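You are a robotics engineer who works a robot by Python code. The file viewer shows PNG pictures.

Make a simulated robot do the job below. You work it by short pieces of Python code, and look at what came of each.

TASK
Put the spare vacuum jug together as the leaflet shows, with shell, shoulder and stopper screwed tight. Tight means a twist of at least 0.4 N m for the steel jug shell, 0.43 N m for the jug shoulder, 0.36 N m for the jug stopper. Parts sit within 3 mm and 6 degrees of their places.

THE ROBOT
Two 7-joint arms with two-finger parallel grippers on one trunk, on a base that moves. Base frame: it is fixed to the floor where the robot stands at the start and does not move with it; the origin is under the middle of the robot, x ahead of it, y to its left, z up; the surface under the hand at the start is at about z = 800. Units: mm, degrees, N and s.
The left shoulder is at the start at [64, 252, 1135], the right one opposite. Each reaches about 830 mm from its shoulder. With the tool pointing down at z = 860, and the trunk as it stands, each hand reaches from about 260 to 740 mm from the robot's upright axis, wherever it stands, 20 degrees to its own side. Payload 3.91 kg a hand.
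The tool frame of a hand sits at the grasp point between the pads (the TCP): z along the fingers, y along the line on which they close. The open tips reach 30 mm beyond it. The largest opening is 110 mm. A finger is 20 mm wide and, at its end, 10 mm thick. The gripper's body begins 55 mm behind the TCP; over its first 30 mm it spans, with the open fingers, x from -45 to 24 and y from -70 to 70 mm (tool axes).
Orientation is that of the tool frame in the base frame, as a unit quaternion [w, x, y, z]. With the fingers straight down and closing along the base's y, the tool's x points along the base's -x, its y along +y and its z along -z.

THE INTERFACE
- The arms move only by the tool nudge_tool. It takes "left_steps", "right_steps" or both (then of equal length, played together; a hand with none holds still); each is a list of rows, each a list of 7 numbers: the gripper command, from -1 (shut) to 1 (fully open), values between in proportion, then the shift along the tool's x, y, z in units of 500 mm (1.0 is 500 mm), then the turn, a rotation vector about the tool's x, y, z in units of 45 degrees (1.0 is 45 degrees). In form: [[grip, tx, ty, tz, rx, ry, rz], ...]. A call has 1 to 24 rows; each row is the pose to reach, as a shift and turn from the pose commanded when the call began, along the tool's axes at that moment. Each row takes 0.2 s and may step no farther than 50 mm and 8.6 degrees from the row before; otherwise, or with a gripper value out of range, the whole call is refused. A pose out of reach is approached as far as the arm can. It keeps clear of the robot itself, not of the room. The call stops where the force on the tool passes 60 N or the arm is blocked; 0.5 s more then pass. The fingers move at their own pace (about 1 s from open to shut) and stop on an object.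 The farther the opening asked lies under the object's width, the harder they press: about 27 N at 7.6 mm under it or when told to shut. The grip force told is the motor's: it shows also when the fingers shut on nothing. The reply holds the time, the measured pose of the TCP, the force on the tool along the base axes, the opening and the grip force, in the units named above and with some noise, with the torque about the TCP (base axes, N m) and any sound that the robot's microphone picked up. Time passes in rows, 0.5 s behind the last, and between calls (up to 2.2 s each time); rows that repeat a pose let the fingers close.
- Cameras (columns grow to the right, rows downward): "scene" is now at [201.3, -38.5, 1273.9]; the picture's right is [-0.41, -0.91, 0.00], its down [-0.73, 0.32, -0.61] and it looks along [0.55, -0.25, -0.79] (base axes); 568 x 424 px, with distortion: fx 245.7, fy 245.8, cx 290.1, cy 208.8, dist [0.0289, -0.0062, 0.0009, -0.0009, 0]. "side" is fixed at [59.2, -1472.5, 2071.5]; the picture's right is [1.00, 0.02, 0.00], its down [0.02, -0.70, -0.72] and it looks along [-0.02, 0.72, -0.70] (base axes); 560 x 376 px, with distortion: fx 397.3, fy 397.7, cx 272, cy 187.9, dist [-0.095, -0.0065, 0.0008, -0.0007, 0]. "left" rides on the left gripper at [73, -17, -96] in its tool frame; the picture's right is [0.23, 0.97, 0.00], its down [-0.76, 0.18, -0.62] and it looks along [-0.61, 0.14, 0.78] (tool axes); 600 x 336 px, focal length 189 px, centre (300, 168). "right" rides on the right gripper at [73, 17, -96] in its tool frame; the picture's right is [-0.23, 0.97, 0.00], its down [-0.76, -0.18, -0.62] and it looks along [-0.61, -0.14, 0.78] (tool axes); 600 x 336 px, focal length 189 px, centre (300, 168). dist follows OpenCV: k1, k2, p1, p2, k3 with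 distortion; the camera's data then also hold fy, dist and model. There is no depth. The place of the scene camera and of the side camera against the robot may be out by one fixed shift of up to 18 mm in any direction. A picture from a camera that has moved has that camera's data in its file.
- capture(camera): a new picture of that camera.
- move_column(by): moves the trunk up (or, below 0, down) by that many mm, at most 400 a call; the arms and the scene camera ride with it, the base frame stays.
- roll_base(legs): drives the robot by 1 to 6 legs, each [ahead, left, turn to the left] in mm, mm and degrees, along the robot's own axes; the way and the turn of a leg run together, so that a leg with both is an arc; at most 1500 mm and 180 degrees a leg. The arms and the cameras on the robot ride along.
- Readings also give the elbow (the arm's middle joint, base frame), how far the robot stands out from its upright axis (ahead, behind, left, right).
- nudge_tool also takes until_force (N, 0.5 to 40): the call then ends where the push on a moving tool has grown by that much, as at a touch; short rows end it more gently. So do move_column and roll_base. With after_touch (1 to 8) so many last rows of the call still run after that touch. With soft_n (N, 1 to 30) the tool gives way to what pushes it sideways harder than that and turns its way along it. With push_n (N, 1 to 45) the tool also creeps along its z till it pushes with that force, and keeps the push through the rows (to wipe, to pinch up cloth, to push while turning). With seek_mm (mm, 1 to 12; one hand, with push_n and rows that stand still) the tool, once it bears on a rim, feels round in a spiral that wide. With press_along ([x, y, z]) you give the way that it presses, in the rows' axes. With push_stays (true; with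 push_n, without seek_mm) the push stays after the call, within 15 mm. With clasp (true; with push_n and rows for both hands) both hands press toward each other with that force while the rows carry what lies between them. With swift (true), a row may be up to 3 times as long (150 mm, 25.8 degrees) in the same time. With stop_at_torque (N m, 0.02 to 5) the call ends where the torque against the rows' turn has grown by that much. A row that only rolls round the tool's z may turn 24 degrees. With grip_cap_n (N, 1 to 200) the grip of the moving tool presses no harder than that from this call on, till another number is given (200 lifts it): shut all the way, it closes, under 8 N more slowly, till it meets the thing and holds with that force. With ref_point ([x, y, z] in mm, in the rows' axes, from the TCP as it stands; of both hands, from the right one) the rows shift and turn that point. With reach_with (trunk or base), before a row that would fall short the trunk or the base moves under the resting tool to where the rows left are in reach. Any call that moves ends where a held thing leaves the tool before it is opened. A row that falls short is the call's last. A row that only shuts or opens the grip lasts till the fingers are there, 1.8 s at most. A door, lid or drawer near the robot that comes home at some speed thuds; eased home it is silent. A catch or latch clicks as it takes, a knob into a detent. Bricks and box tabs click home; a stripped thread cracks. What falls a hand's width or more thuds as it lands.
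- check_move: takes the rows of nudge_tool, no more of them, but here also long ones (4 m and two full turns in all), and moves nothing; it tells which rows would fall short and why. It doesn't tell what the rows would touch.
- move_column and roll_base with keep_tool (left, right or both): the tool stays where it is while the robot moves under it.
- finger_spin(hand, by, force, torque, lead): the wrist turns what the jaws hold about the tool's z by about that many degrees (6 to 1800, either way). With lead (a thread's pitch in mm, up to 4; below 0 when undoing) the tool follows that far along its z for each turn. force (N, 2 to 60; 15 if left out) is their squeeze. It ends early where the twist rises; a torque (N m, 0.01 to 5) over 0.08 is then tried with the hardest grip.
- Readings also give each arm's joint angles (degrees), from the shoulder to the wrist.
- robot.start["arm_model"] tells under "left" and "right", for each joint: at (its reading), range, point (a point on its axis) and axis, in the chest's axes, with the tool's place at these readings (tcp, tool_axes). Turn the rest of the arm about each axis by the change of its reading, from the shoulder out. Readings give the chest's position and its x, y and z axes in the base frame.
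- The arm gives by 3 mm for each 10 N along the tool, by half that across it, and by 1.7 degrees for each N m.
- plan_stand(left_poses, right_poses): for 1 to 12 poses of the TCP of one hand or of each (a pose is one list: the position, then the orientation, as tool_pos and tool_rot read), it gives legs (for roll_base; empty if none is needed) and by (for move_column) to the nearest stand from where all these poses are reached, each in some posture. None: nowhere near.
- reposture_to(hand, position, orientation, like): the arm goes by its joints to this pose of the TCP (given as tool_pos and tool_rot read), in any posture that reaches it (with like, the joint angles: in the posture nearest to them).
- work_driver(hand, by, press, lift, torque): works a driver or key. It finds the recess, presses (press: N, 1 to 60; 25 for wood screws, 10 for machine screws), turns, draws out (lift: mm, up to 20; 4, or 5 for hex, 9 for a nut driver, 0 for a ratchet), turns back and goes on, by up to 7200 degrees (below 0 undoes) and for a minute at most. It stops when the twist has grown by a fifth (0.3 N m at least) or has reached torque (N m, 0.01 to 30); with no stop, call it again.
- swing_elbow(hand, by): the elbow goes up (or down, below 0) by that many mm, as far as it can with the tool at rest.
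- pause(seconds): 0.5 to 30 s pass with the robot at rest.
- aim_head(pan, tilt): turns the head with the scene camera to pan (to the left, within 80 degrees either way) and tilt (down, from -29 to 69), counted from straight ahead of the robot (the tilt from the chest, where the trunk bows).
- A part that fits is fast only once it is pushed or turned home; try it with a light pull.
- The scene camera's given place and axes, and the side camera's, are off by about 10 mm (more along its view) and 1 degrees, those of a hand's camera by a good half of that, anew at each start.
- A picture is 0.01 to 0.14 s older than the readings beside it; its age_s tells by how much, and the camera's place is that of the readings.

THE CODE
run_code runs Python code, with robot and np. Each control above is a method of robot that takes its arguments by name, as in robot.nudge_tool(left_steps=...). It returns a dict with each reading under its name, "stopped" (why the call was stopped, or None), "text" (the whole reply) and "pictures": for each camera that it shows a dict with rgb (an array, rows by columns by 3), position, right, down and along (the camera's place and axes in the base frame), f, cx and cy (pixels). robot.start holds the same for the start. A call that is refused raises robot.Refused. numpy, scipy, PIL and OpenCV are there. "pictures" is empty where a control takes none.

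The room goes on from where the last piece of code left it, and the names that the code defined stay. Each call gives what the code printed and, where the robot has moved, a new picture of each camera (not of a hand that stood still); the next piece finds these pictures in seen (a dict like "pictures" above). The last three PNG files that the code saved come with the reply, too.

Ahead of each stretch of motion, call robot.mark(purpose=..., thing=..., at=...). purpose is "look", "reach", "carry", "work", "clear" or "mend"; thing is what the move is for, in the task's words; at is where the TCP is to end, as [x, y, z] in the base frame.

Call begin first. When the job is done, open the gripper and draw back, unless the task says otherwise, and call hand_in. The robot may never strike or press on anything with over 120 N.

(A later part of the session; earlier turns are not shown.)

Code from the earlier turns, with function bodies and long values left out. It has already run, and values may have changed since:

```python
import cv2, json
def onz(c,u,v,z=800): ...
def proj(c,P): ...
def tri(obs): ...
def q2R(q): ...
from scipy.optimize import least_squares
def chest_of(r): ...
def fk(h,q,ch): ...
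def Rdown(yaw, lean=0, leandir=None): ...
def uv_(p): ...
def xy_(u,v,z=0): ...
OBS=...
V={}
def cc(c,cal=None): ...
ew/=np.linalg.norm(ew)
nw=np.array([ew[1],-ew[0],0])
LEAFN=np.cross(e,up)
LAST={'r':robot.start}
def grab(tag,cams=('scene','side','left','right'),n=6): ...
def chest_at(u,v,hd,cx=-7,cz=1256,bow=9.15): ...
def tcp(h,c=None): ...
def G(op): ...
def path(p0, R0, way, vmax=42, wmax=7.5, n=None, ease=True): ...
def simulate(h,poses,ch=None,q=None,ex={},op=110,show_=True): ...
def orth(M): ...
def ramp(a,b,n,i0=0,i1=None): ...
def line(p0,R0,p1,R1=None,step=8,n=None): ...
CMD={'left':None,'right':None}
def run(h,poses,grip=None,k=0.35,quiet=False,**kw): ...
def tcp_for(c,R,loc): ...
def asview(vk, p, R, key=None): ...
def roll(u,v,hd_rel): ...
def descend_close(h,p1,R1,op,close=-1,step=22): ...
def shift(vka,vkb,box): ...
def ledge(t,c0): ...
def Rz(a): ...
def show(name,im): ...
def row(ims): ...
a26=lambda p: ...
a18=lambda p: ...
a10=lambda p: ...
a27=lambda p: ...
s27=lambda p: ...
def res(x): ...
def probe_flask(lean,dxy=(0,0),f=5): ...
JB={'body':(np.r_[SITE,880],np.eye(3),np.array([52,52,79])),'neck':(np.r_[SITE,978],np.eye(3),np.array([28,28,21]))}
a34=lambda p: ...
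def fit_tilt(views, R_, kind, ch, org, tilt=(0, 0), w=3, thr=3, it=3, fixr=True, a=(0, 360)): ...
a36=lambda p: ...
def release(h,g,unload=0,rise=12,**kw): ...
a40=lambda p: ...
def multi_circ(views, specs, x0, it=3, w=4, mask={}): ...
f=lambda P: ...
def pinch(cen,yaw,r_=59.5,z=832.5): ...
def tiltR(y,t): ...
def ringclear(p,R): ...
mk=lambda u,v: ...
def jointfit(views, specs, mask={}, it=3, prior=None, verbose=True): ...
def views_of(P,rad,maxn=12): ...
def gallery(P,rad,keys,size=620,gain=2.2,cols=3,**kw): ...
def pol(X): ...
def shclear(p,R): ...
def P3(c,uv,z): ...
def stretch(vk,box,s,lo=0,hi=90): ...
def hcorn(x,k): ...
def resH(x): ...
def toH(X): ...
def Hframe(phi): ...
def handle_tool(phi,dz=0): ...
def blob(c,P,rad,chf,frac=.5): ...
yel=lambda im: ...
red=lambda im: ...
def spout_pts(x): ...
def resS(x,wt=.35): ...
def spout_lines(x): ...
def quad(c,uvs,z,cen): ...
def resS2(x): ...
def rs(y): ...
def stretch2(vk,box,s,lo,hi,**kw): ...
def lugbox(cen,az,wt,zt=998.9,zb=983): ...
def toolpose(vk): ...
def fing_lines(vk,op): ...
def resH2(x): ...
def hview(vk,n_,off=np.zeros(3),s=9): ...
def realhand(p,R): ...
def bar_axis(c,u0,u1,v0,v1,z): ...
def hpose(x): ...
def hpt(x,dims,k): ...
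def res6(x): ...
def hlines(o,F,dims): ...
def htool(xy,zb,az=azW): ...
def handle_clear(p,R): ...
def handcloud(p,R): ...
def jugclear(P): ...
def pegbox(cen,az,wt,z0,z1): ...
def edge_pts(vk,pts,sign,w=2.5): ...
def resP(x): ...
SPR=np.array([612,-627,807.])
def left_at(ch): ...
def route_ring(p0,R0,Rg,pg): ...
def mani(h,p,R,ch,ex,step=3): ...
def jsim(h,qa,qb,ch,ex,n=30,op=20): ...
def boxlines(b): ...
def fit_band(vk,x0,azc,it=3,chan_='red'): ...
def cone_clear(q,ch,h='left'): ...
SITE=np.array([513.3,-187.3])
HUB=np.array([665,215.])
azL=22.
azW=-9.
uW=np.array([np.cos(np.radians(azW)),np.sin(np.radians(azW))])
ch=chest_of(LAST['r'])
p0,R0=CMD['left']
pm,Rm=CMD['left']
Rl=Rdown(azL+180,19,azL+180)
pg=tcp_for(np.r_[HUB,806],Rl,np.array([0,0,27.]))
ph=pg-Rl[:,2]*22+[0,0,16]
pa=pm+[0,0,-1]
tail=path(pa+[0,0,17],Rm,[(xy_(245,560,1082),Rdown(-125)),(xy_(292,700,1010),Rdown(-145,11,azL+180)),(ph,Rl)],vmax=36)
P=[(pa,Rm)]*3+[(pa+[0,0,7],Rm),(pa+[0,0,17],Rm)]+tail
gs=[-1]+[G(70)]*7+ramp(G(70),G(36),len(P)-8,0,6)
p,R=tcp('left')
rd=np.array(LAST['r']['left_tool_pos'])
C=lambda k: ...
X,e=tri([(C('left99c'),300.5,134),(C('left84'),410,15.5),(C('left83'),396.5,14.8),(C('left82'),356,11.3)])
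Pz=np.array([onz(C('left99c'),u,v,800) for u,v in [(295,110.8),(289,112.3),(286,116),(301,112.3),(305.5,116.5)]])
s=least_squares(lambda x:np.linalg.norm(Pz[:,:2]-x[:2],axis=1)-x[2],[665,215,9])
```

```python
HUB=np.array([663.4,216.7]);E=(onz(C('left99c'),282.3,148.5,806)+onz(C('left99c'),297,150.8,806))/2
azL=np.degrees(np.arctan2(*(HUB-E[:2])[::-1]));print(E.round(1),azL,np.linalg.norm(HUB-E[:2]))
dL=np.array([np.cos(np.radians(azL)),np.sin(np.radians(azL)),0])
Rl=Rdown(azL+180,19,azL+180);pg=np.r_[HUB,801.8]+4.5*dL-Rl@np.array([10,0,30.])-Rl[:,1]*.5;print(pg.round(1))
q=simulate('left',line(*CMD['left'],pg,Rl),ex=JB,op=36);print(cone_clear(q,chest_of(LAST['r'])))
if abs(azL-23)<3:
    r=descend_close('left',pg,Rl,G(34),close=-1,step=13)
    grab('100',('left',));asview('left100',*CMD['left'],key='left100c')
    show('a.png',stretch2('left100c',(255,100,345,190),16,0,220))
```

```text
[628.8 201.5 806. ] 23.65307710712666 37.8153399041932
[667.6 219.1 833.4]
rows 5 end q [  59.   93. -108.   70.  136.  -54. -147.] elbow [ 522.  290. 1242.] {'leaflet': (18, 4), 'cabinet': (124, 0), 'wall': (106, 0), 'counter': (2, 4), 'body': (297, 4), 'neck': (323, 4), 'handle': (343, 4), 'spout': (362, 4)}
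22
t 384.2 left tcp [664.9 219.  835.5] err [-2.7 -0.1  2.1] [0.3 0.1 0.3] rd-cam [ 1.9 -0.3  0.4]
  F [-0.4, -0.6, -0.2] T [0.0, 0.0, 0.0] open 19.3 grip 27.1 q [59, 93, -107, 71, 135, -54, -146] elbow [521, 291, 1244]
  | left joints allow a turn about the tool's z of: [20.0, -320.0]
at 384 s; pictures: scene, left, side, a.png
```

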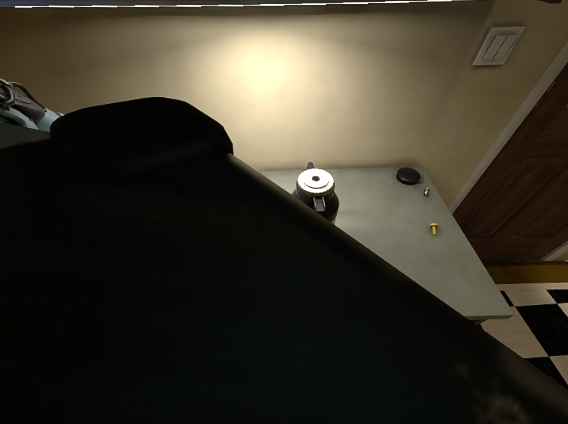

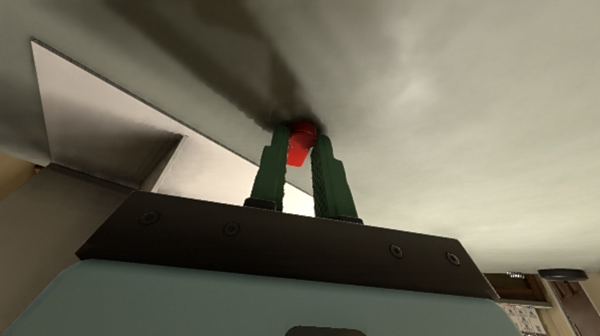

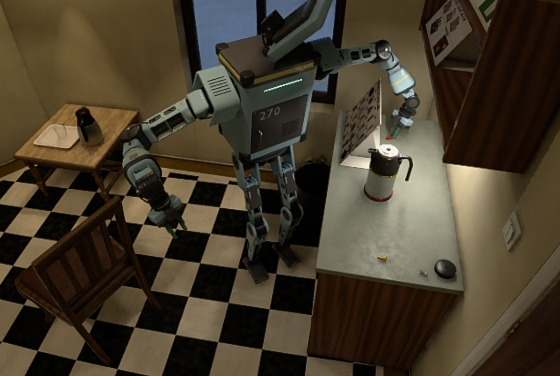

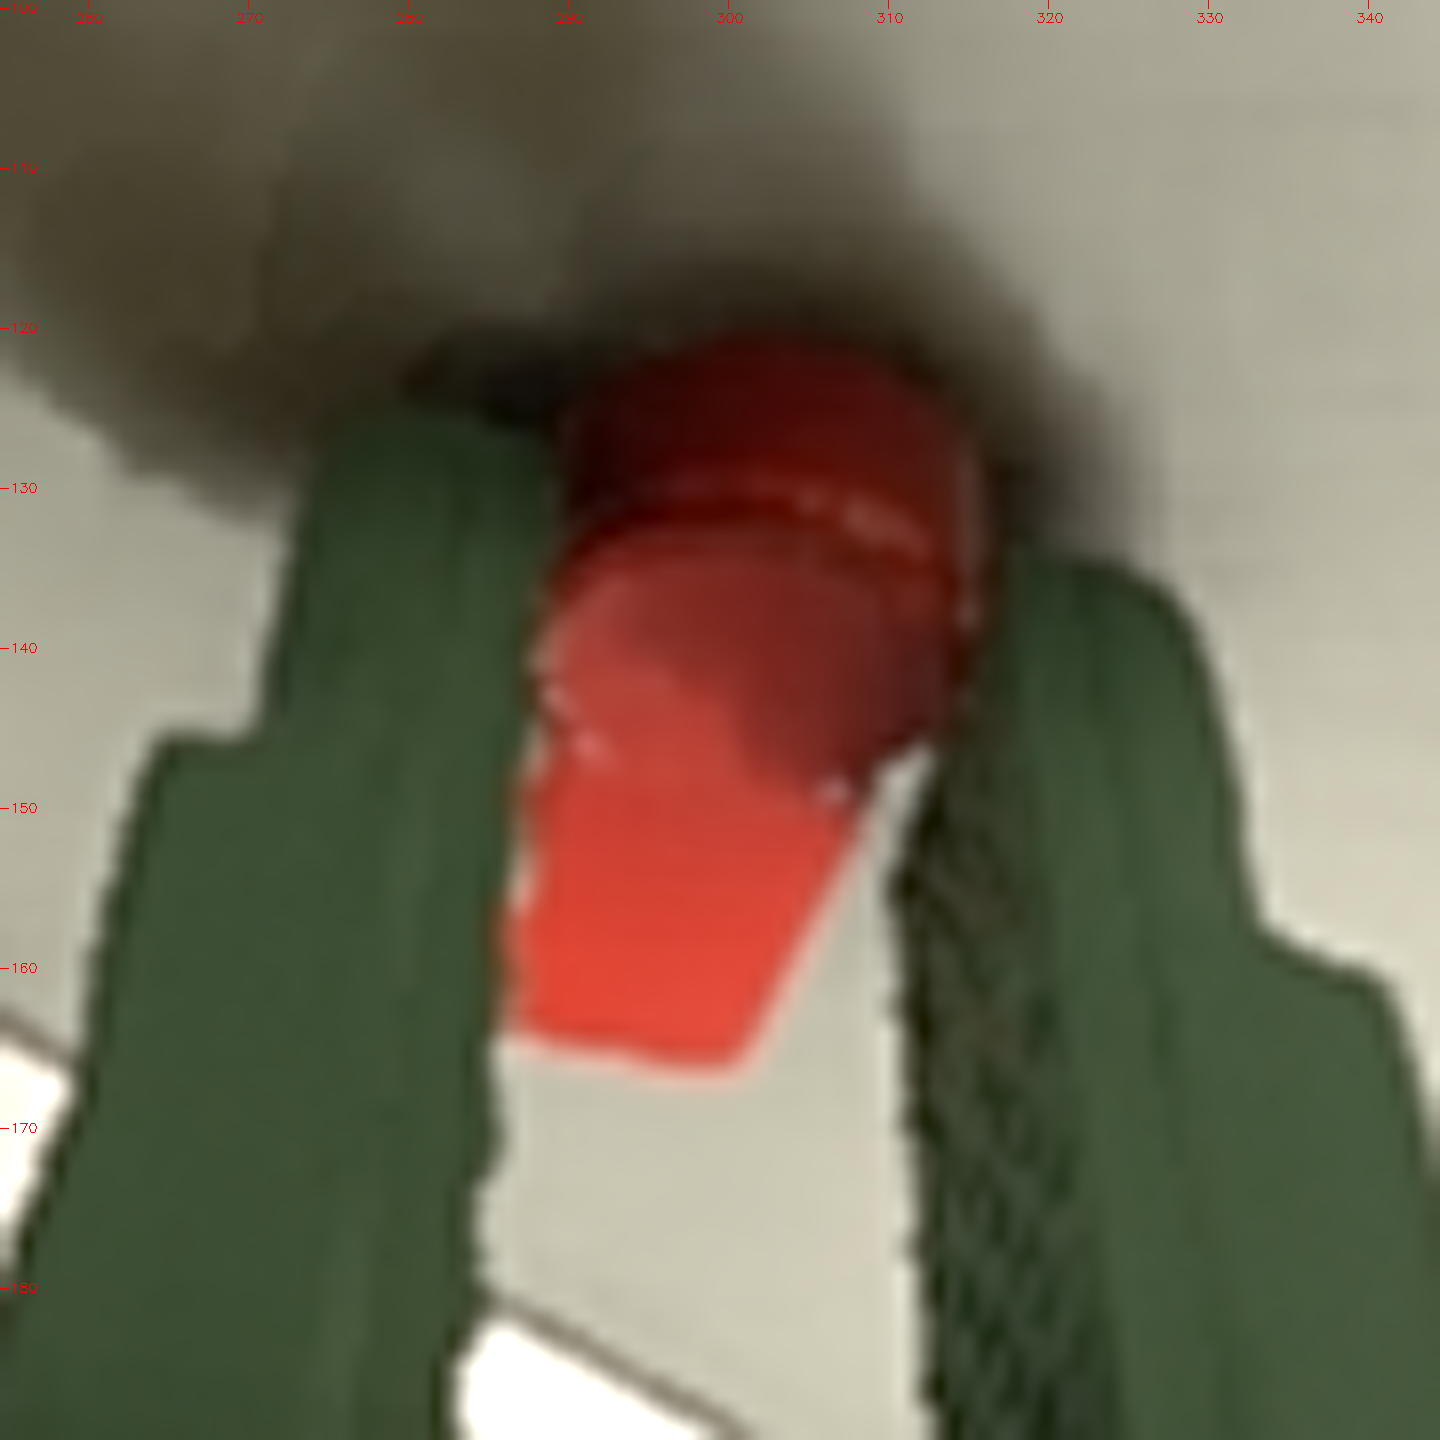

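```python
p,R=tcp('left');rd=np.array(LAST['r']['left_tool_pos']);pL=(p+rd-[.5,0,1.0])/2;RL=orth(R+q2R(LAST['r']['left_tool_rot'])+CMD['left'][1])
asview('left100',pL,RL,key='left100t');c=C('left100t')
for z in (809,810,811):
    Pz=np.array([onz(c,u,v,z) for u,v in [(301,132.3),(293,134),(289,138.5),(308,134),(313,138),(312.5,144.5),(289,143)]]);s=least_squares(lambda x:np.linalg.norm(Pz[:,:2]-x[:2],axis=1)-x[2],[665,215,9]);print(z,s.x.round(1))
Pz=np.array([onz(c,u,v,800.8) for u,v in [(303,120.7),(296,122.2),(291,125.5),(310,122.6),(314.5,127)]]);s=least_squares(lambda x:np.linalg.norm(Pz[:,:2]-x[:2],axis=1)-9.5,[665,215]);print('base',s.x.round(1),pL.round(1))
print('tail corner',onz(c,301,166.5,806).round(1),onz(C('left99c'),297,150.8,806).round(1))
ch=chest_of(LAST['r']);p0,R0=CMD['left']
RW=Rdown(-77,22,-77);pW=xy_(150,452,1112)
PW=path(p0,R0,[(p0+[2,0,25],R0),(xy_(308,830,905),Rdown(-150,16,200)),(xy_(292,690,1015),Rdown(-125,10,215)),(xy_(240,555,1092),Rdown(-100,15,260)),(pW,RW)],vmax=38,wmax=8)
qW=simulate('left',PW,ex=JB,op=20)
for hdF,vF in((15,423),(25,423),(25,350)):
    chF=chest_at(-287,vF,hdF,cx=-13,cz=1258,bow=8.7);p,R,_=fk('left',qW,chF);print(hdF,vF,uv_(p).round())
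    Rp=Rdown(-9,22,-9);simulate('left',path(p,R,[(np.r_[SITE,1120],Rp),(np.r_[SITE-[8,0],1088],Rp)]),ch=chF,q=qW,ex=JB,op=20)
```

```text
809 [660.8 216.1   9.2]
810 [661.8 216.7   9.1]
811 [662.8 217.3   9. ]
base [663.2 217.1] [665.6 218.9 835.2]
tail corner [630.2 193.5 806. ] [632.2 194.5 806. ]
rows 17 end q [ 80.  68. -62. 136.  77. -87.  46.] elbow [ 569.  152. 1223.] {'leaflet': (26, 0), 'cabinet': (32, 10), 'wall': (116, 2), 'counter': (25, 0), 'body': (95, 11), 'neck': (31, 12), 'handle': (71, 12), 'spout': (46, 14)}
15 423 [ -5. 772.]
rows 12 end q [ 90.  -2. -77.  78.  59. -92.  63.] elbow [ 325.  107. 1211.] {'leaflet': (34, 6), 'cabinet': (125, 9), 'wall': (308, 10), 'counter': (256, 11), 'body': (86, 11), 'neck': (13, 11), 'handle': (53, 11), 'spout': (44, 11)}
25 423 [-70. 815.]
rows 14 end q [ 91. -14. -78.  67.  60. -87.  55.] elbow [ 282.   88. 1220.] {'leaflet': (37, 8), 'cabinet': (125, 11), 'wall': (308, 11), 'counter': (256, 13), 'body': (86, 13), 'neck': (13, 13), 'handle': (53, 13), 'spout': (44, 13)}
25 350 [-70. 742.]
rows 12 end q [ 90.  -4. -77.  74.  60. -87.  52.] elbow [ 267.   77. 1212.] {'leaflet': (49, 6), 'cabinet': (128, 9), 'wall': (308, 10), 'counter': (256, 11), 'body': (86, 11), 'neck': (13, 11), 'handle': (53, 11), 'spout': (44, 11)}
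at 384 s; pictures: none, as the robot has not moved
```

```python
locL=RL.T@(np.array([663.0,217.0,800.5])-pL);print('hub bottom centre in tool',locL.round(1))
robot.mark(purpose='carry',thing='red lever',at=pW.tolist())
r=run('left',PW)
grab('101',('left','scene'));asview('left101',*CMD['left'],key='left101c')
print(shift('left100','left101',(286,150,310,172)))
show('a.png',stretch2('left101c',(255,100,345,190),14,0,255))
```

```text
hub bottom centre in tool [ 8.3  0.8 33.8]
t 388.0 left tcp [ 441.5 -183.8 1114. ] err [ 1.8 -2.4  2. ] [-0.3  0.2  0.1] rd-cam [0.9 0.4 1. ]
  F [0.6, 0.2, 0.1] T [0.02, -0.01, -0.04] open 18.9 grip 27.2 q [82, 69, -64, 136, 78, -86, 46] elbow [569, 152, 1229]
  | left joints allow a turn about the tool's z of: [220.0, -130.0]
None
at 388 s; pictures: scene, left, side, a.png
```

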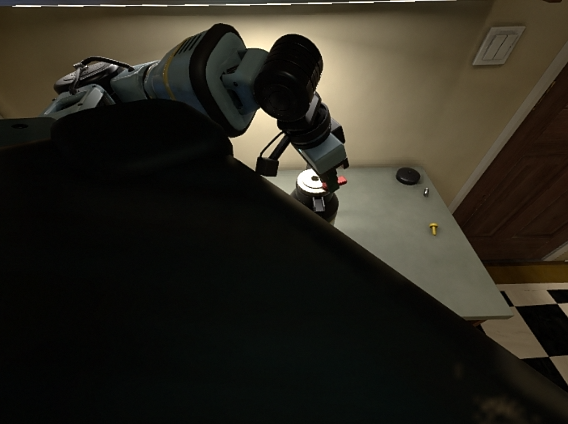

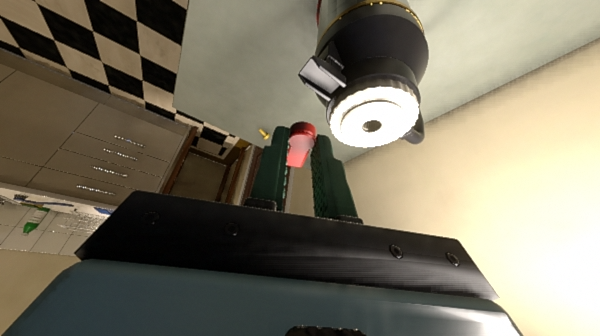

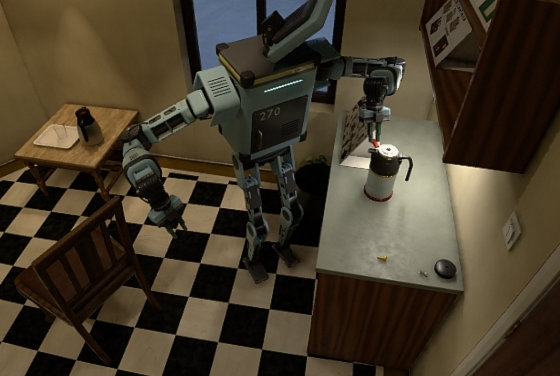

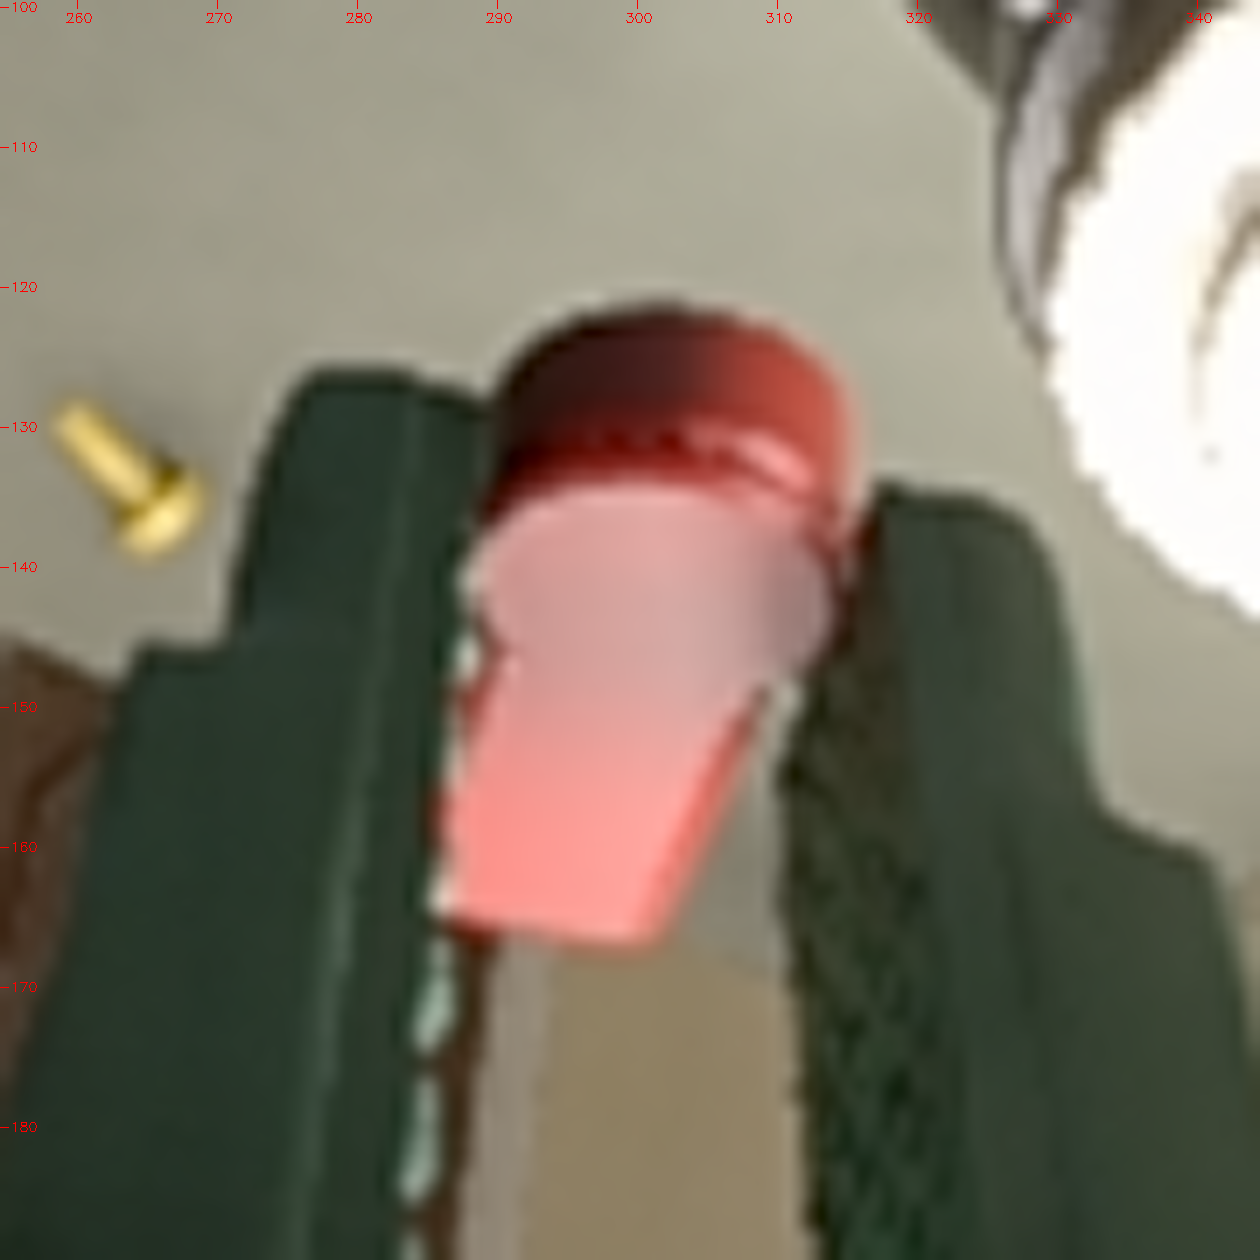

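```python
o=V['left101c']['position'];a=np.degrees(np.arctan2(*(o[:2]-SITE)[::-1]));print(o,a)
x=multi_circ(['left101c'],[('-','B',5,(a-70,a+70),1037.5,2),('-','B',3,(a+100,a+260),1037.5,2),('+','B',4,(0,360),3,4)],[*SITE,39.8,1042.3,8.9],w=4)
show('a.png',stretch2('left101c',(295,50,435,155),12,0,255,circs=[(*x[:2],1037.5,x[2]),(*x[:2],x[3],x[4]),(*x[:2],1027.3,x[2]),(*x[:2],1026,43.1)]))
print([k for k in V if k.startswith('left') and len(k)<7][:12]);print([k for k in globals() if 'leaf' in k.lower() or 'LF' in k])
```

```text
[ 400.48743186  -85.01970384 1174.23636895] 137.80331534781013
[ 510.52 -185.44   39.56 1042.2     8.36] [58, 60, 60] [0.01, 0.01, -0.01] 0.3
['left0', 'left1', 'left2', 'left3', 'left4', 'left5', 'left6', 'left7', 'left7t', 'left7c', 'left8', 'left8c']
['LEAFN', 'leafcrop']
at 388 s; pictures: a.png
```

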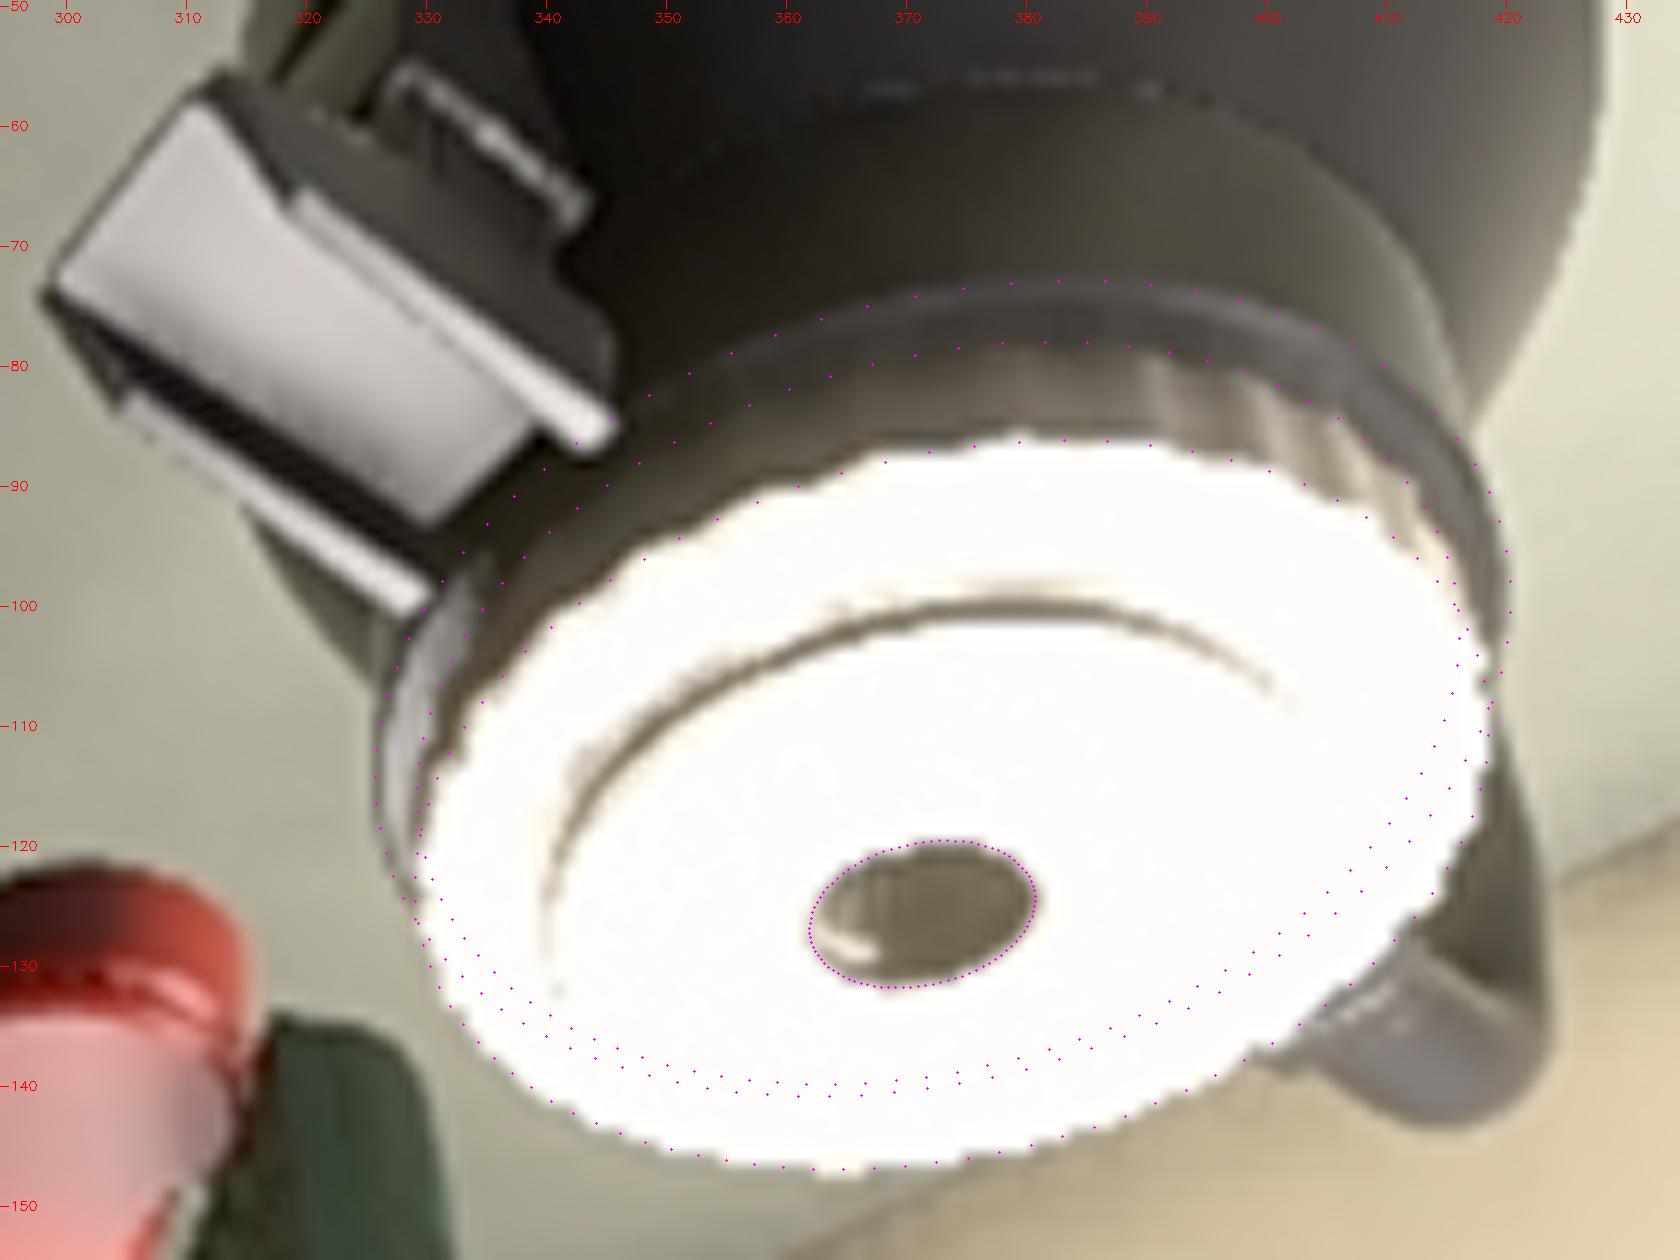

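```python
print(LEAFN)
b=OBS['leaflet'];print(b)
def leafview(vk,s0,s1,t0,t1,res=5,gain=1):
    c_,A,hs=b;ex=A[0]*np.sign(-A[0]@ew);ey=A[1]*np.sign(-A[1][2]);n=A[2]*np.sign(-A[2]@nw)
    ss,tt=np.meshgrid(np.arange(s0,s1,1/res),np.arange(t0,t1,1/res));Pp=c_+n*1+ss[...,None]*ex+tt[...,None]*ey
    c=cc(V[vk]);uv=proj(c,Pp.reshape(-1,3)).reshape(*ss.shape,2).astype(np.float32)
    im=cv2.remap(c['rgb'].astype(np.float32),uv[...,0],uv[...,1],cv2.INTER_CUBIC);im=np.clip(im/np.percentile(im,97),0,1)**.8*255
    return im.astype(np.uint8)
show('a.png',leafview('left2',-215,215,10,155,4.4))
show('b.png',leafview('left1',-215,215,10,155,4.4))
```

```text
[-0.85058325  0.15964003  0.50102215]
(array([469.84219568, 183.06036627, 930.55865294]), array([[-1.84698549e-01, -9.82795133e-01, -4.15246261e-04],
       [ 4.92335845e-01, -9.28912665e-02,  8.65434358e-01],
       [-8.50583248e-01,  1.59640030e-01,  5.01022154e-01]]), array([212, 152,   3]))
at 388 s; pictures: a.png, b.png
```

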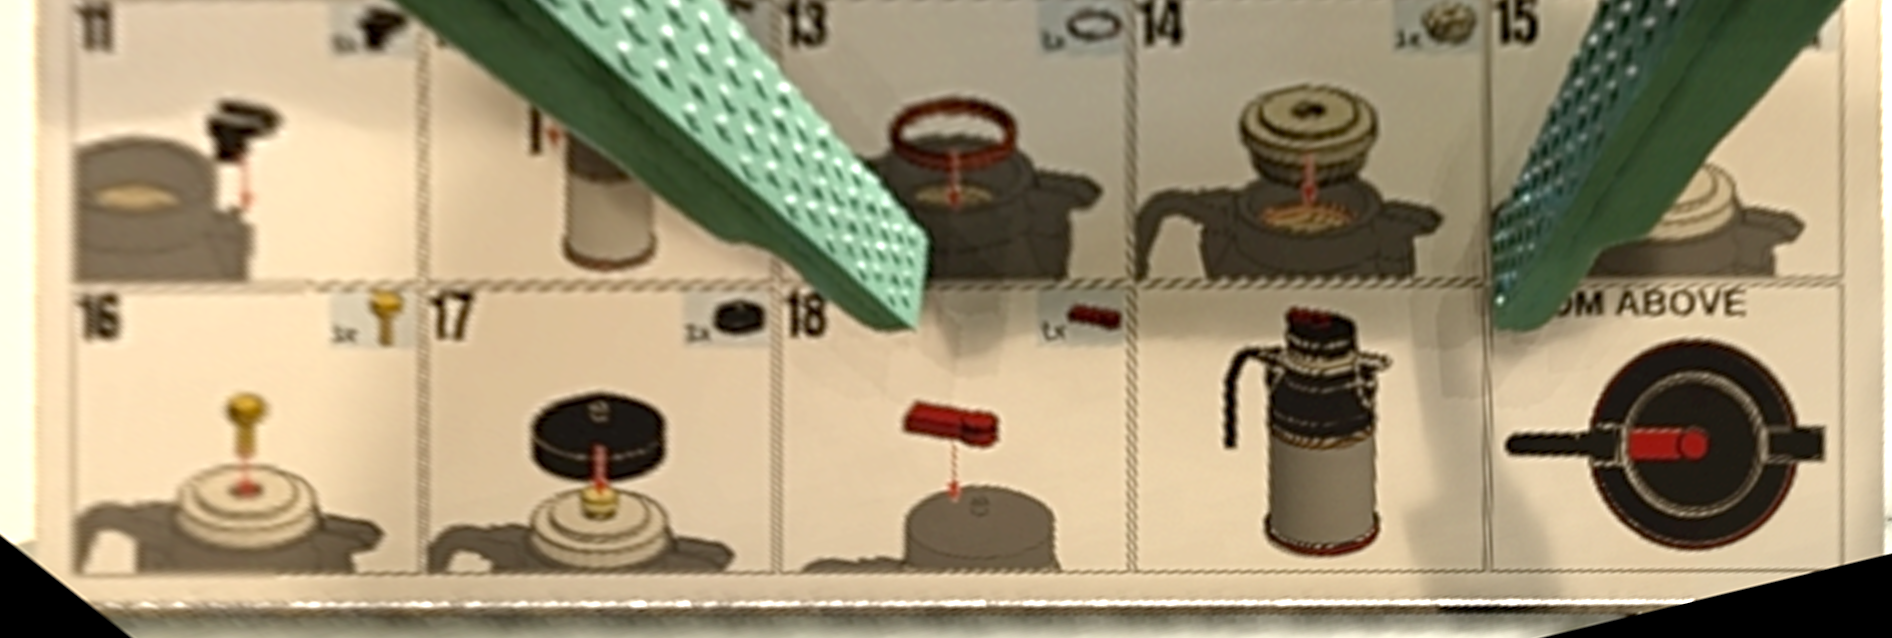

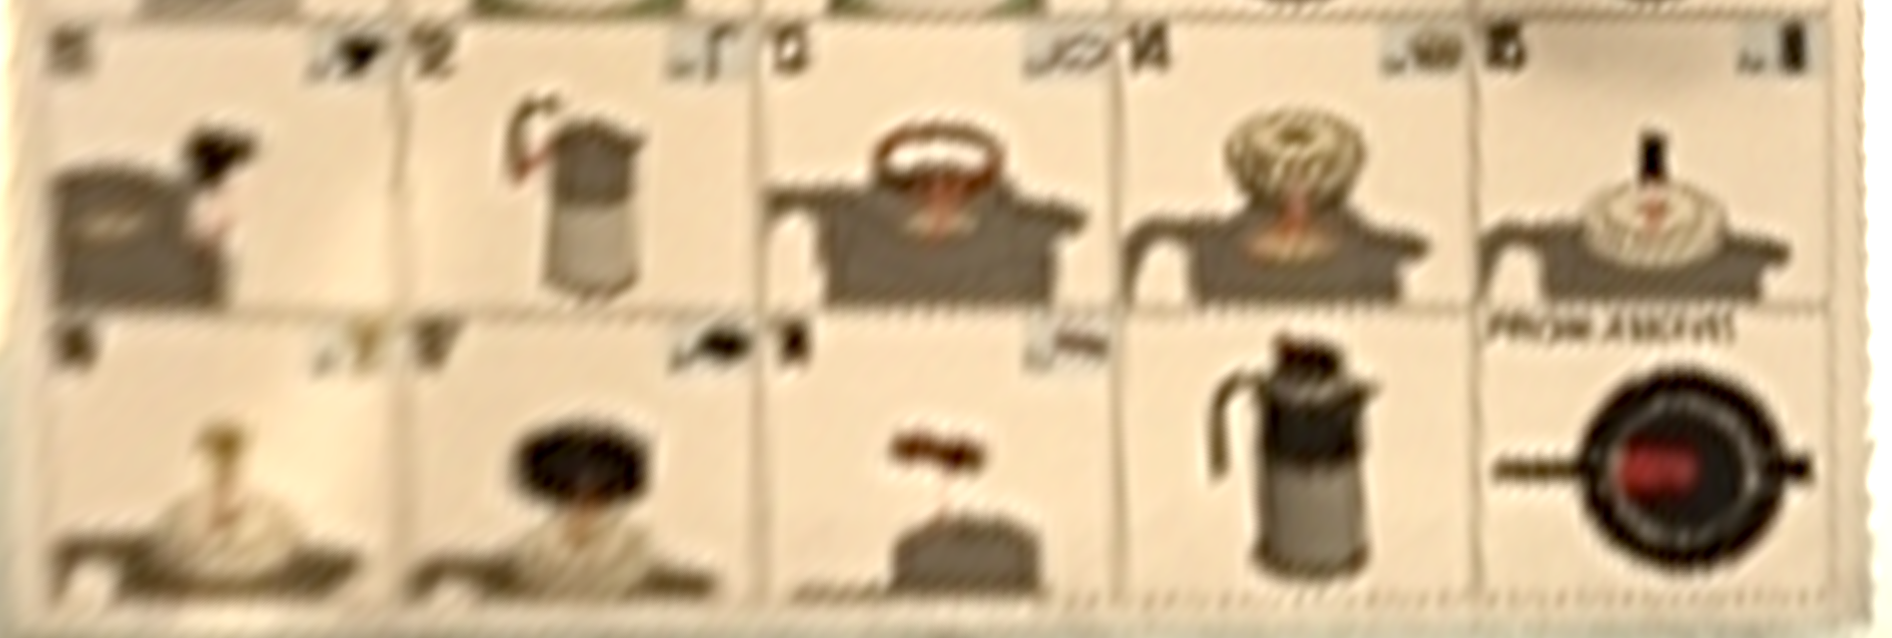

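```python
SITE=np.array([513.0,-187.4]);ZB=1042.2
PINH=np.array([477.5,-560.5,809.8]);azP=152.;CAP=np.array([695,-610.])
qR=np.array(LAST['r']['right_joint angles'])
def seq(v,hd,spring,pin,capy,verbose=True):
    ch=chest_at(-287,v,hd,cx=-13,cz=1258,bow=8.7);p,R,_=fk('right',qR,ch);q=qR
    def go(way,ex=JB,op=30):
        nonlocal p,R,q
        P=path(p,R,way,vmax=42,wmax=8);q=simulate('right',P,ch=ch,q=q,ex=ex,op=op);p,R=P[-1]
    tip=lambda c,R:tcp_for(c,R,np.array([0,0,26.]))
    mid=lambda Ra,Rb,ya,yb:Rdown((ya+yb)/2)
    y=50
    for (yp,lp,dp,yq,lq,dq),c in ((spring,SPR),(pin,PINH)):
        Rp=Rdown(yp,lp,dp);go([((p+tip(c,Rp))/2+[0,0,40],Rdown((y+yp)/2,20,(y+yp)/2+180 if y>150 or y<-60 else 60)),(tip(c+[0,0,40],Rp),Rp),(tip(c+[0,0,1],Rp),Rp)])
        Rq=Rdown(yq,lq,dq);go([(p+[0,0,50],Rp),(np.r_[(p[:2]+SITE)/2,1030],Rdown((yp+yq)/2,lq/2,(yp+yq)/2+(dq-yq))),(tip(np.r_[SITE,1090],Rq),Rq),(tip(np.r_[SITE,1056],Rq),Rq)]);y=yq
    Rc=Rdown(capy,10,-20);go([(np.r_[(p[:2]+CAP)/2,1050],Rdown((y+capy)/2,20,40)),(np.r_[CAP,890],Rc),(np.r_[CAP,836],Rc)],op=100)
    go([(p+[0,0,50],Rc),(np.r_[(p[:2]+SITE)/2,1040],Rc),(np.r_[SITE,1110],Rc),(np.r_[SITE,1076],Rc)],op=80)
print('A: camera on top at placing');seq(330,50,(-44,15,-44,-95,75,85),(152,10,152,230,68,50),160)
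print('B');seq(330,50,(136,0,136,230,90,50),(152,10,152,230,68,50),160)
print('C: camera underneath');seq(330,50,(136,45,-44,70,45,70),(-28,33,152,70,45,70),-20)
```

```text
A: camera on top at placing
rows 16 end q [-21.  57.  24.  84.  48. -72.  69.] elbow [ 284. -670. 1093.] {'leaflet': (373, 0), 'cabinet': (87, 0), 'wall': (90, 15), 'counter': (2, 15), 'body': (192, 0), 'neck': (186, 0), 'handle': (210, 0), 'spout': (240, 0)}
rows 17 end q [  3.  31.  22. 120.  89. -64. 136.] elbow [ 266. -551.  975.] {'leaflet': (140, 16), 'cabinet': (90, 10), 'wall': (85, 2), 'counter': (26, 0), 'body': (72, 16), 'neck': (2, 16), 'handle': (31, 16), 'spout': (21, 16)}
rows 35 end q [ -39.   56.   32.  100.   72.  -80. -124.] elbow [ 244. -701. 1120.] {'leaflet': (147, 0), 'cabinet': (98, 19), 'wall': (146, 9), 'counter': (5, 34), 'body': (47, 8), 'neck': (-9, 2), 'handle': (30, 1), 'spout': (19, 0)}
ik short at 8 10.4
ik short at 9 18.5
ik short at 10 22.7
ik short at 11 22.7
ik short at 12 19.1
ik short at 13 13.2
ik short at 14 6.1
rows 17 end q [-50.  99.  28. 141. -13. -47. -79.] elbow [ 411. -620. 1266.] {'leaflet': (126, 16), 'cabinet': (64, 13), 'wall': (158, 0), 'counter': (30, 0), 'body': (73, 10), 'neck': (2, 16), 'handle': (33, 16), 'spout': (24, 16)}
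ik short at 15 5.2
ik short at 16 24.7
rows 17 end q [ -65.  110.    6.   62.  136.  -28. -154.] elbow [ 441. -576. 1259.] {'leaflet': (121, 0), 'cabinet': (41, 15), 'wall': (-28, 14), 'counter': (5, 16), 'body': (71, 3), 'neck': (0, 2), 'handle': (39, 0), 'spout': (15, 0)}
rows 16 end q [-33. 146.  24. 113. 110. -53. -70.] elbow [ 423. -416. 1449.] {'leaflet': (89, 15), 'cabinet': (-26, 6), 'wall': (-28, 0), 'counter': (30, 0), 'body': (75, 15), 'neck': (2, 15), 'handle': (37, 11), 'spout': (42, 15)}
B
rows 14 end q [ -20.   72.    9.   70.   82.  -65. -121.] elbow [ 336. -669. 1155.] {'leaflet': (378, 0), 'cabinet': (87, 0), 'wall': (41, 11), 'counter': (4, 13), 'body': (197, 0), 'neck': (191, 0), 'handle': (217, 0), 'spout': (242, 0)}
ik short at 12 8.4
ik short at 13 12.9
ik short at 14 12.2
ik short at 15 6.8
rows 20 end q [-65. 110.  23. 134. -55. -70. -48.] elbow [ 444. -571. 1263.] {'leaflet': (129, 18), 'cabinet': (45, 19), 'wall': (41, 0), 'counter': (28, 0), 'body': (42, 19), 'neck': (3, 19), 'handle': (32, 19), 'spout': (27, 19)}
ik short at 3 9.1
ik short at 4 14.5
ik short at 5 15.7
ik short at 6 13.0
ik short at 7 6.6
rows 19 end q [ -42.   58.   31.  100.   74.  -77. -123.] elbow [ 251. -704. 1132.] {'leaflet': (135, 0), 'cabinet': (48, 0), 'wall': (158, 18), 'counter': (5, 18), 'body': (39, 5), 'neck': (-11, 2), 'handle': (31, 0), 'spout': (27, 0)}
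ik short at 8 10.4
ik short at 9 18.5
ik short at 10 22.7
ik short at 11 22.7
ik short at 12 19.1
ik short at 13 13.2
ik short at 14 6.1
rows 17 end q [-53.  98.  31. 141. -12. -47. -80.] elbow [ 409. -622. 1262.] {'leaflet': (126, 16), 'cabinet': (66, 13), 'wall': (158, 0), 'counter': (30, 0), 'body': (73, 10), 'neck': (2, 16), 'handle': (33, 16), 'spout': (24, 16)}
ik short at 15 5.2
ik short at 16 24.7
rows 17 end q [ -65.  110.    6.   62.  136.  -28. -154.] elbow [ 441. -576. 1259.] {'leaflet': (121, 0), 'cabinet': (41, 15), 'wall': (-28, 14), 'counter': (5, 16), 'body': (71, 3), 'neck': (0, 2), 'handle': (39, 0), 'spout': (15, 0)}
rows 16 end q [-33. 146.  24. 113. 110. -53. -70.] elbow [ 423. -416. 1449.] {'leaflet': (89, 15), 'cabinet': (-26, 6), 'wall': (-28, 0), 'counter': (30, 0), 'body': (75, 15), 'neck': (2, 15), 'handle': (37, 11), 'spout': (42, 15)}
C: camera underneath
rows 17 end q [-28.  74.  -5.  96.  17. -65. -59.] elbow [ 328. -677. 1162.] {'leaflet': (379, 0), 'cabinet': (89, 0), 'wall': (109, 9), 'counter': (-2, 16), 'body': (197, 0), 'neck': (191, 0), 'handle': (217, 0), 'spout': (241, 0)}
rows 19 end q [-44.  96.  41. 131.  67. -36.  25.] elbow [ 404. -628. 1271.] {'leaflet': (131, 18), 'cabinet': (50, 13), 'wall': (109, 4), 'counter': (22, 0), 'body': (76, 18), 'neck': (3, 18), 'handle': (32, 18), 'spout': (22, 18)}
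rows 18 end q [-27.  77.   0.  75. 113. -77.  38.] elbow [ 342. -673. 1178.] {'leaflet': (147, 0), 'cabinet': (81, 0), 'wall': (127, 17), 'counter': (2, 17), 'body': (50, 2), 'neck': (-5, 0), 'handle': (32, 0), 'spout': (21, 0)}
rows 20 end q [-57.  95.  55. 131.  68. -38.  24.] elbow [ 403. -629. 1262.] {'leaflet': (131, 19), 'cabinet': (72, 16), 'wall': (127, 0), 'counter': (26, 0), 'body': (76, 13), 'neck': (3, 19), 'handle': (32, 19), 'spout': (22, 19)}
ik short at 14 5.2
ik short at 15 24.7
rows 16 end q [-65. 110.   6.  62. 136. -28.  26.] elbow [ 441. -576. 1259.] {'leaflet': (139, 0), 'cabinet': (41, 14), 'wall': (23, 13), 'counter': (5, 15), 'body': (74, 2), 'neck': (3, 1), 'handle': (34, 0), 'spout': (15, 0)}
rows 16 end q [-33. 146.  24. 113. 110. -53. 110.] elbow [ 423. -416. 1449.] {'leaflet': (95, 15), 'cabinet': (-26, 6), 'wall': (23, 0), 'counter': (30, 0), 'body': (75, 15), 'neck': (2, 15), 'handle': (37, 11), 'spout': (42, 15)}
at 388 s; pictures: none, as the robot has not moved
```

```python
for v,hd in ((330,50),(370,48),(280,50)):
    print('=== stand',v,hd)
    print('A+under');seq(v,hd,(-44,15,-44,-85,75,95),(-28,33,152,95,45,95),-15)
print('C100');seq(330,50,(136,45,-44,100,45,100),(-28,33,152,100,45,100),-15)
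```

```text
=== stand 330 50
A+under
rows 16 end q [-21.  57.  24.  84.  48. -72.  69.] elbow [ 284. -670. 1093.] {'leaflet': (373, 0), 'cabinet': (87, 0), 'wall': (90, 15), 'counter': (2, 15), 'body': (192, 0), 'neck': (186, 0), 'handle': (210, 0), 'spout': (240, 0)}
rows 17 end q [  7.  36.  19. 112. 100. -69. 127.] elbow [ 296. -556.  992.] {'leaflet': (141, 16), 'cabinet': (90, 9), 'wall': (85, 2), 'counter': (26, 0), 'body': (72, 16), 'neck': (2, 16), 'handle': (32, 16), 'spout': (22, 16)}
rows 16 end q [-17.  57.  20.  75.  85. -99.  41.] elbow [ 292. -662. 1087.] {'leaflet': (150, 0), 'cabinet': (102, 5), 'wall': (127, 15), 'counter': (2, 15), 'body': (48, 3), 'neck': (-8, 1), 'handle': (27, 1), 'spout': (21, 0)}
rows 22 end q [-33. 102.  27. 117. 120. -33. -41.] elbow [ 413. -612. 1301.] {'leaflet': (138, 21), 'cabinet': (30, 19), 'wall': (127, 0), 'counter': (27, 0), 'body': (76, 21), 'neck': (3, 21), 'handle': (31, 21), 'spout': (23, 21)}
rows 18 end q [ 12.  66.  -8.  56.  66. -65.  27.] elbow [ 371. -621. 1118.] {'leaflet': (158, 0), 'cabinet': (43, 0), 'wall': (29, 17), 'counter': (4, 17), 'body': (73, 1), 'neck': (3, 1), 'handle': (23, 0), 'spout': (22, 0)}
rows 16 end q [-41. 136.  38. 113. 100. -65. 109.] elbow [ 450. -451. 1400.] {'leaflet': (94, 15), 'cabinet': (8, 9), 'wall': (29, 0), 'counter': (29, 0), 'body': (74, 15), 'neck': (1, 15), 'handle': (36, 11), 'spout': (46, 15)}
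=== stand 370 48
A+under
rows 15 end q [-21.  58.  25.  81.  50. -70.  63.] elbow [ 278. -641. 1096.] {'leaflet': (356, 0), 'cabinet': (89, 0), 'wall': (90, 14), 'counter': (2, 14), 'body': (175, 0), 'neck': (168, 0), 'handle': (193, 0), 'spout': (225, 0)}
rows 17 end q [  4.  38.  22. 113. 104. -71. 125.] elbow [ 285. -543.  998.] {'leaflet': (141, 16), 'cabinet': (90, 9), 'wall': (85, 2), 'counter': (26, 0), 'body': (72, 16), 'neck': (2, 16), 'handle': (32, 16), 'spout': (22, 16)}
rows 16 end q [ -17.   59.   20.   70.   85. -100.   36.] elbow [ 291. -634. 1094.] {'leaflet': (150, 0), 'cabinet': (102, 5), 'wall': (127, 15), 'counter': (2, 15), 'body': (48, 3), 'neck': (-8, 1), 'handle': (27, 1), 'spout': (21, 0)}
rows 22 end q [-26.  97.  22. 119. 119. -38. -43.] elbow [ 391. -608. 1281.] {'leaflet': (138, 21), 'cabinet': (43, 19), 'wall': (127, 0), 'counter': (27, 0), 'body': (76, 21), 'neck': (3, 21), 'handle': (31, 21), 'spout': (23, 21)}
rows 18 end q [ 16.  67. -13.  50.  70. -63.  21.] elbow [ 373. -590. 1124.] {'leaflet': (158, 0), 'cabinet': (44, 7), 'wall': (29, 17), 'counter': (4, 17), 'body': (73, 1), 'neck': (3, 1), 'handle': (23, 0), 'spout': (22, 0)}
rows 16 end q [-42. 129.  42. 117.  95. -70. 108.] elbow [ 450. -460. 1380.] {'leaflet': (94, 15), 'cabinet': (21, 10), 'wall': (29, 0), 'counter': (29, 0), 'body': (74, 15), 'neck': (1, 15), 'handle': (36, 11), 'spout': (46, 15)}
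=== stand 280 50
A+under
rows 16 end q [-15.  61.  13.  86.  49. -72.  77.] elbow [ 301. -709. 1102.] {'leaflet': (419, 0), 'cabinet': (87, 0), 'wall': (90, 15), 'counter': (2, 15), 'body': (239, 0), 'neck': (232, 0), 'handle': (256, 0), 'spout': (281, 0)}
rows 17 end q [ 14.  38.   8. 109.  97. -63. 130.] elbow [ 316. -587. 1000.] {'leaflet': (141, 16), 'cabinet': (90, 9), 'wall': (85, 2), 'counter': (26, 0), 'body': (72, 16), 'neck': (2, 16), 'handle': (32, 16), 'spout': (22, 16)}
rows 16 end q [-12.  61.   9.  78.  90. -94.  48.] elbow [ 305. -704. 1097.] {'leaflet': (150, 0), 'cabinet': (102, 5), 'wall': (127, 15), 'counter': (2, 15), 'body': (48, 3), 'neck': (-8, 1), 'handle': (27, 1), 'spout': (21, 0)}
rows 22 end q [-48. 111.  41. 113. 121. -29. -37.] elbow [ 432. -615. 1312.] {'leaflet': (138, 21), 'cabinet': (20, 19), 'wall': (127, 0), 'counter': (27, 0), 'body': (76, 21), 'neck': (3, 21), 'handle': (31, 21), 'spout': (23, 21)}
rows 18 end q [ 20.  65. -17.  58.  64. -66.  33.] elbow [ 375. -653. 1115.] {'leaflet': (158, 0), 'cabinet': (29, 2), 'wall': (29, 17), 'counter': (4, 17), 'body': (73, 1), 'neck': (3, 1), 'handle': (23, 0), 'spout': (22, 0)}
rows 16 end q [  78.   45.  -60.  104.   69. -111.  104.] elbow [ 466. -472. 1177.] {'leaflet': (94, 15), 'cabinet': (32, 9), 'wall': (29, 0), 'counter': (29, 0), 'body': (74, 15), 'neck': (1, 15), 'handle': (36, 11), 'spout': (46, 15)}
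C100
rows 17 end q [-28.  74.  -5.  96.  17. -65. -59.] elbow [ 328. -677. 1162.] {'leaflet': (379, 0), 'cabinet': (89, 0), 'wall': (109, 9), 'counter': (-2, 16), 'body': (197, 0), 'neck': (191, 0), 'handle': (217, 0), 'spout': (241, 0)}
rows 18 end q [-49. 100.  46. 114. 122. -40. -46.] elbow [ 416. -612. 1280.] {'leaflet': (136, 17), 'cabinet': (20, 14), 'wall': (105, 4), 'counter': (22, 0), 'body': (76, 17), 'neck': (3, 17), 'handle': (31, 17), 'spout': (24, 17)}
rows 21 end q [-26.  80.  -5.  75. 117. -74.  36.] elbow [ 351. -669. 1190.] {'leaflet': (151, 0), 'cabinet': (48, 0), 'wall': (127, 19), 'counter': (2, 20), 'body': (51, 2), 'neck': (-3, 0), 'handle': (26, 0), 'spout': (26, 0)}
rows 23 end q [-57.  99.  55. 114. 120. -41. -45.] elbow [ 415. -613. 1271.] {'leaflet': (136, 22), 'cabinet': (29, 20), 'wall': (127, 0), 'counter': (26, 0), 'body': (76, 22), 'neck': (3, 22), 'handle': (31, 22), 'spout': (24, 22)}
ik short at 16 5.1
ik short at 17 24.7
rows 18 end q [-65. 110.   6.  62. 136. -28.  21.] elbow [ 441. -576. 1259.] {'leaflet': (160, 0), 'cabinet': (41, 16), 'wall': (29, 17), 'counter': (4, 17), 'body': (74, 1), 'neck': (4, 0), 'handle': (23, 0), 'spout': (25, 0)}
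rows 16 end q [-33. 146.  24. 113. 110. -53. 105.] elbow [ 423. -416. 1449.] {'leaflet': (94, 15), 'cabinet': (-26, 6), 'wall': (29, 0), 'counter': (29, 0), 'body': (74, 15), 'neck': (1, 15), 'handle': (36, 11), 'spout': (46, 15)}
at 388 s; pictures: none, as the robot has not moved
```

```python
robot.mark(purpose='reach',thing='spring',at=[606,-621,833])
r=roll(-289,360,48)
r=robot.aim_head(pan=-35,tilt=48);LAST['r']=r
print(r['text'])
grab('102')
```

```text
rolled None [-0.2, -184.4, 36.9] [-281.  365.] {'left': array([ 128.,  247., 1114.]), 'right': array([ 591., -447., 1009.])}
time: 394.4
left_tool_pos: [128.5, 247.8, 1114.9]
left_tool_rot: [0.189, -0.151, 0.97, 0.03]
left_ft_force: [0.0, -0.1, 0.2]
left_wrist_torque: [0.0, -0.03, -0.01]
left_opening: 18.9
left_grip_force: 27.0
left_joint angles: [81.8, 68.6, -63.7, 135.9, 77.7, -86.5, 45.8]
left_elbow: [-214.2, 343.7, 1227.1]
right_tool_pos: [591.4, -447.4, 1009.4]
right_tool_rot: [0.12, -0.438, 0.882, 0.126]
right_ft_force: [0.2, -0.1, -0.3]
right_wrist_torque: [-0.02, -0.01, -0.01]
right_opening: 34.4
right_grip_force: 0.0
right_joint angles: [-27.3, 67.3, 42.1, 103.8, 85.3, -82.3, -17.6]
right_elbow: [304.6, -661.7, 1152.0]
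trunk travel left (down, up): [-509.0, 6.0]
robot x, y, heading: [-0.2, -184.4, 36.9]
stands out: [392.0, 280.0, 622.0, 667.0]
chest position: [-13.5, -194.1, 1258.1]
chest axes: [[0.7898, 0.5958, -0.1459], [-0.6022, 0.7983, 0.0], [0.1164, 0.0878, 0.9893]]
head pan, tilt: [-35.0, 48.1]
stops so far: 1
at 394 s; pictures: scene, right, left, side
```

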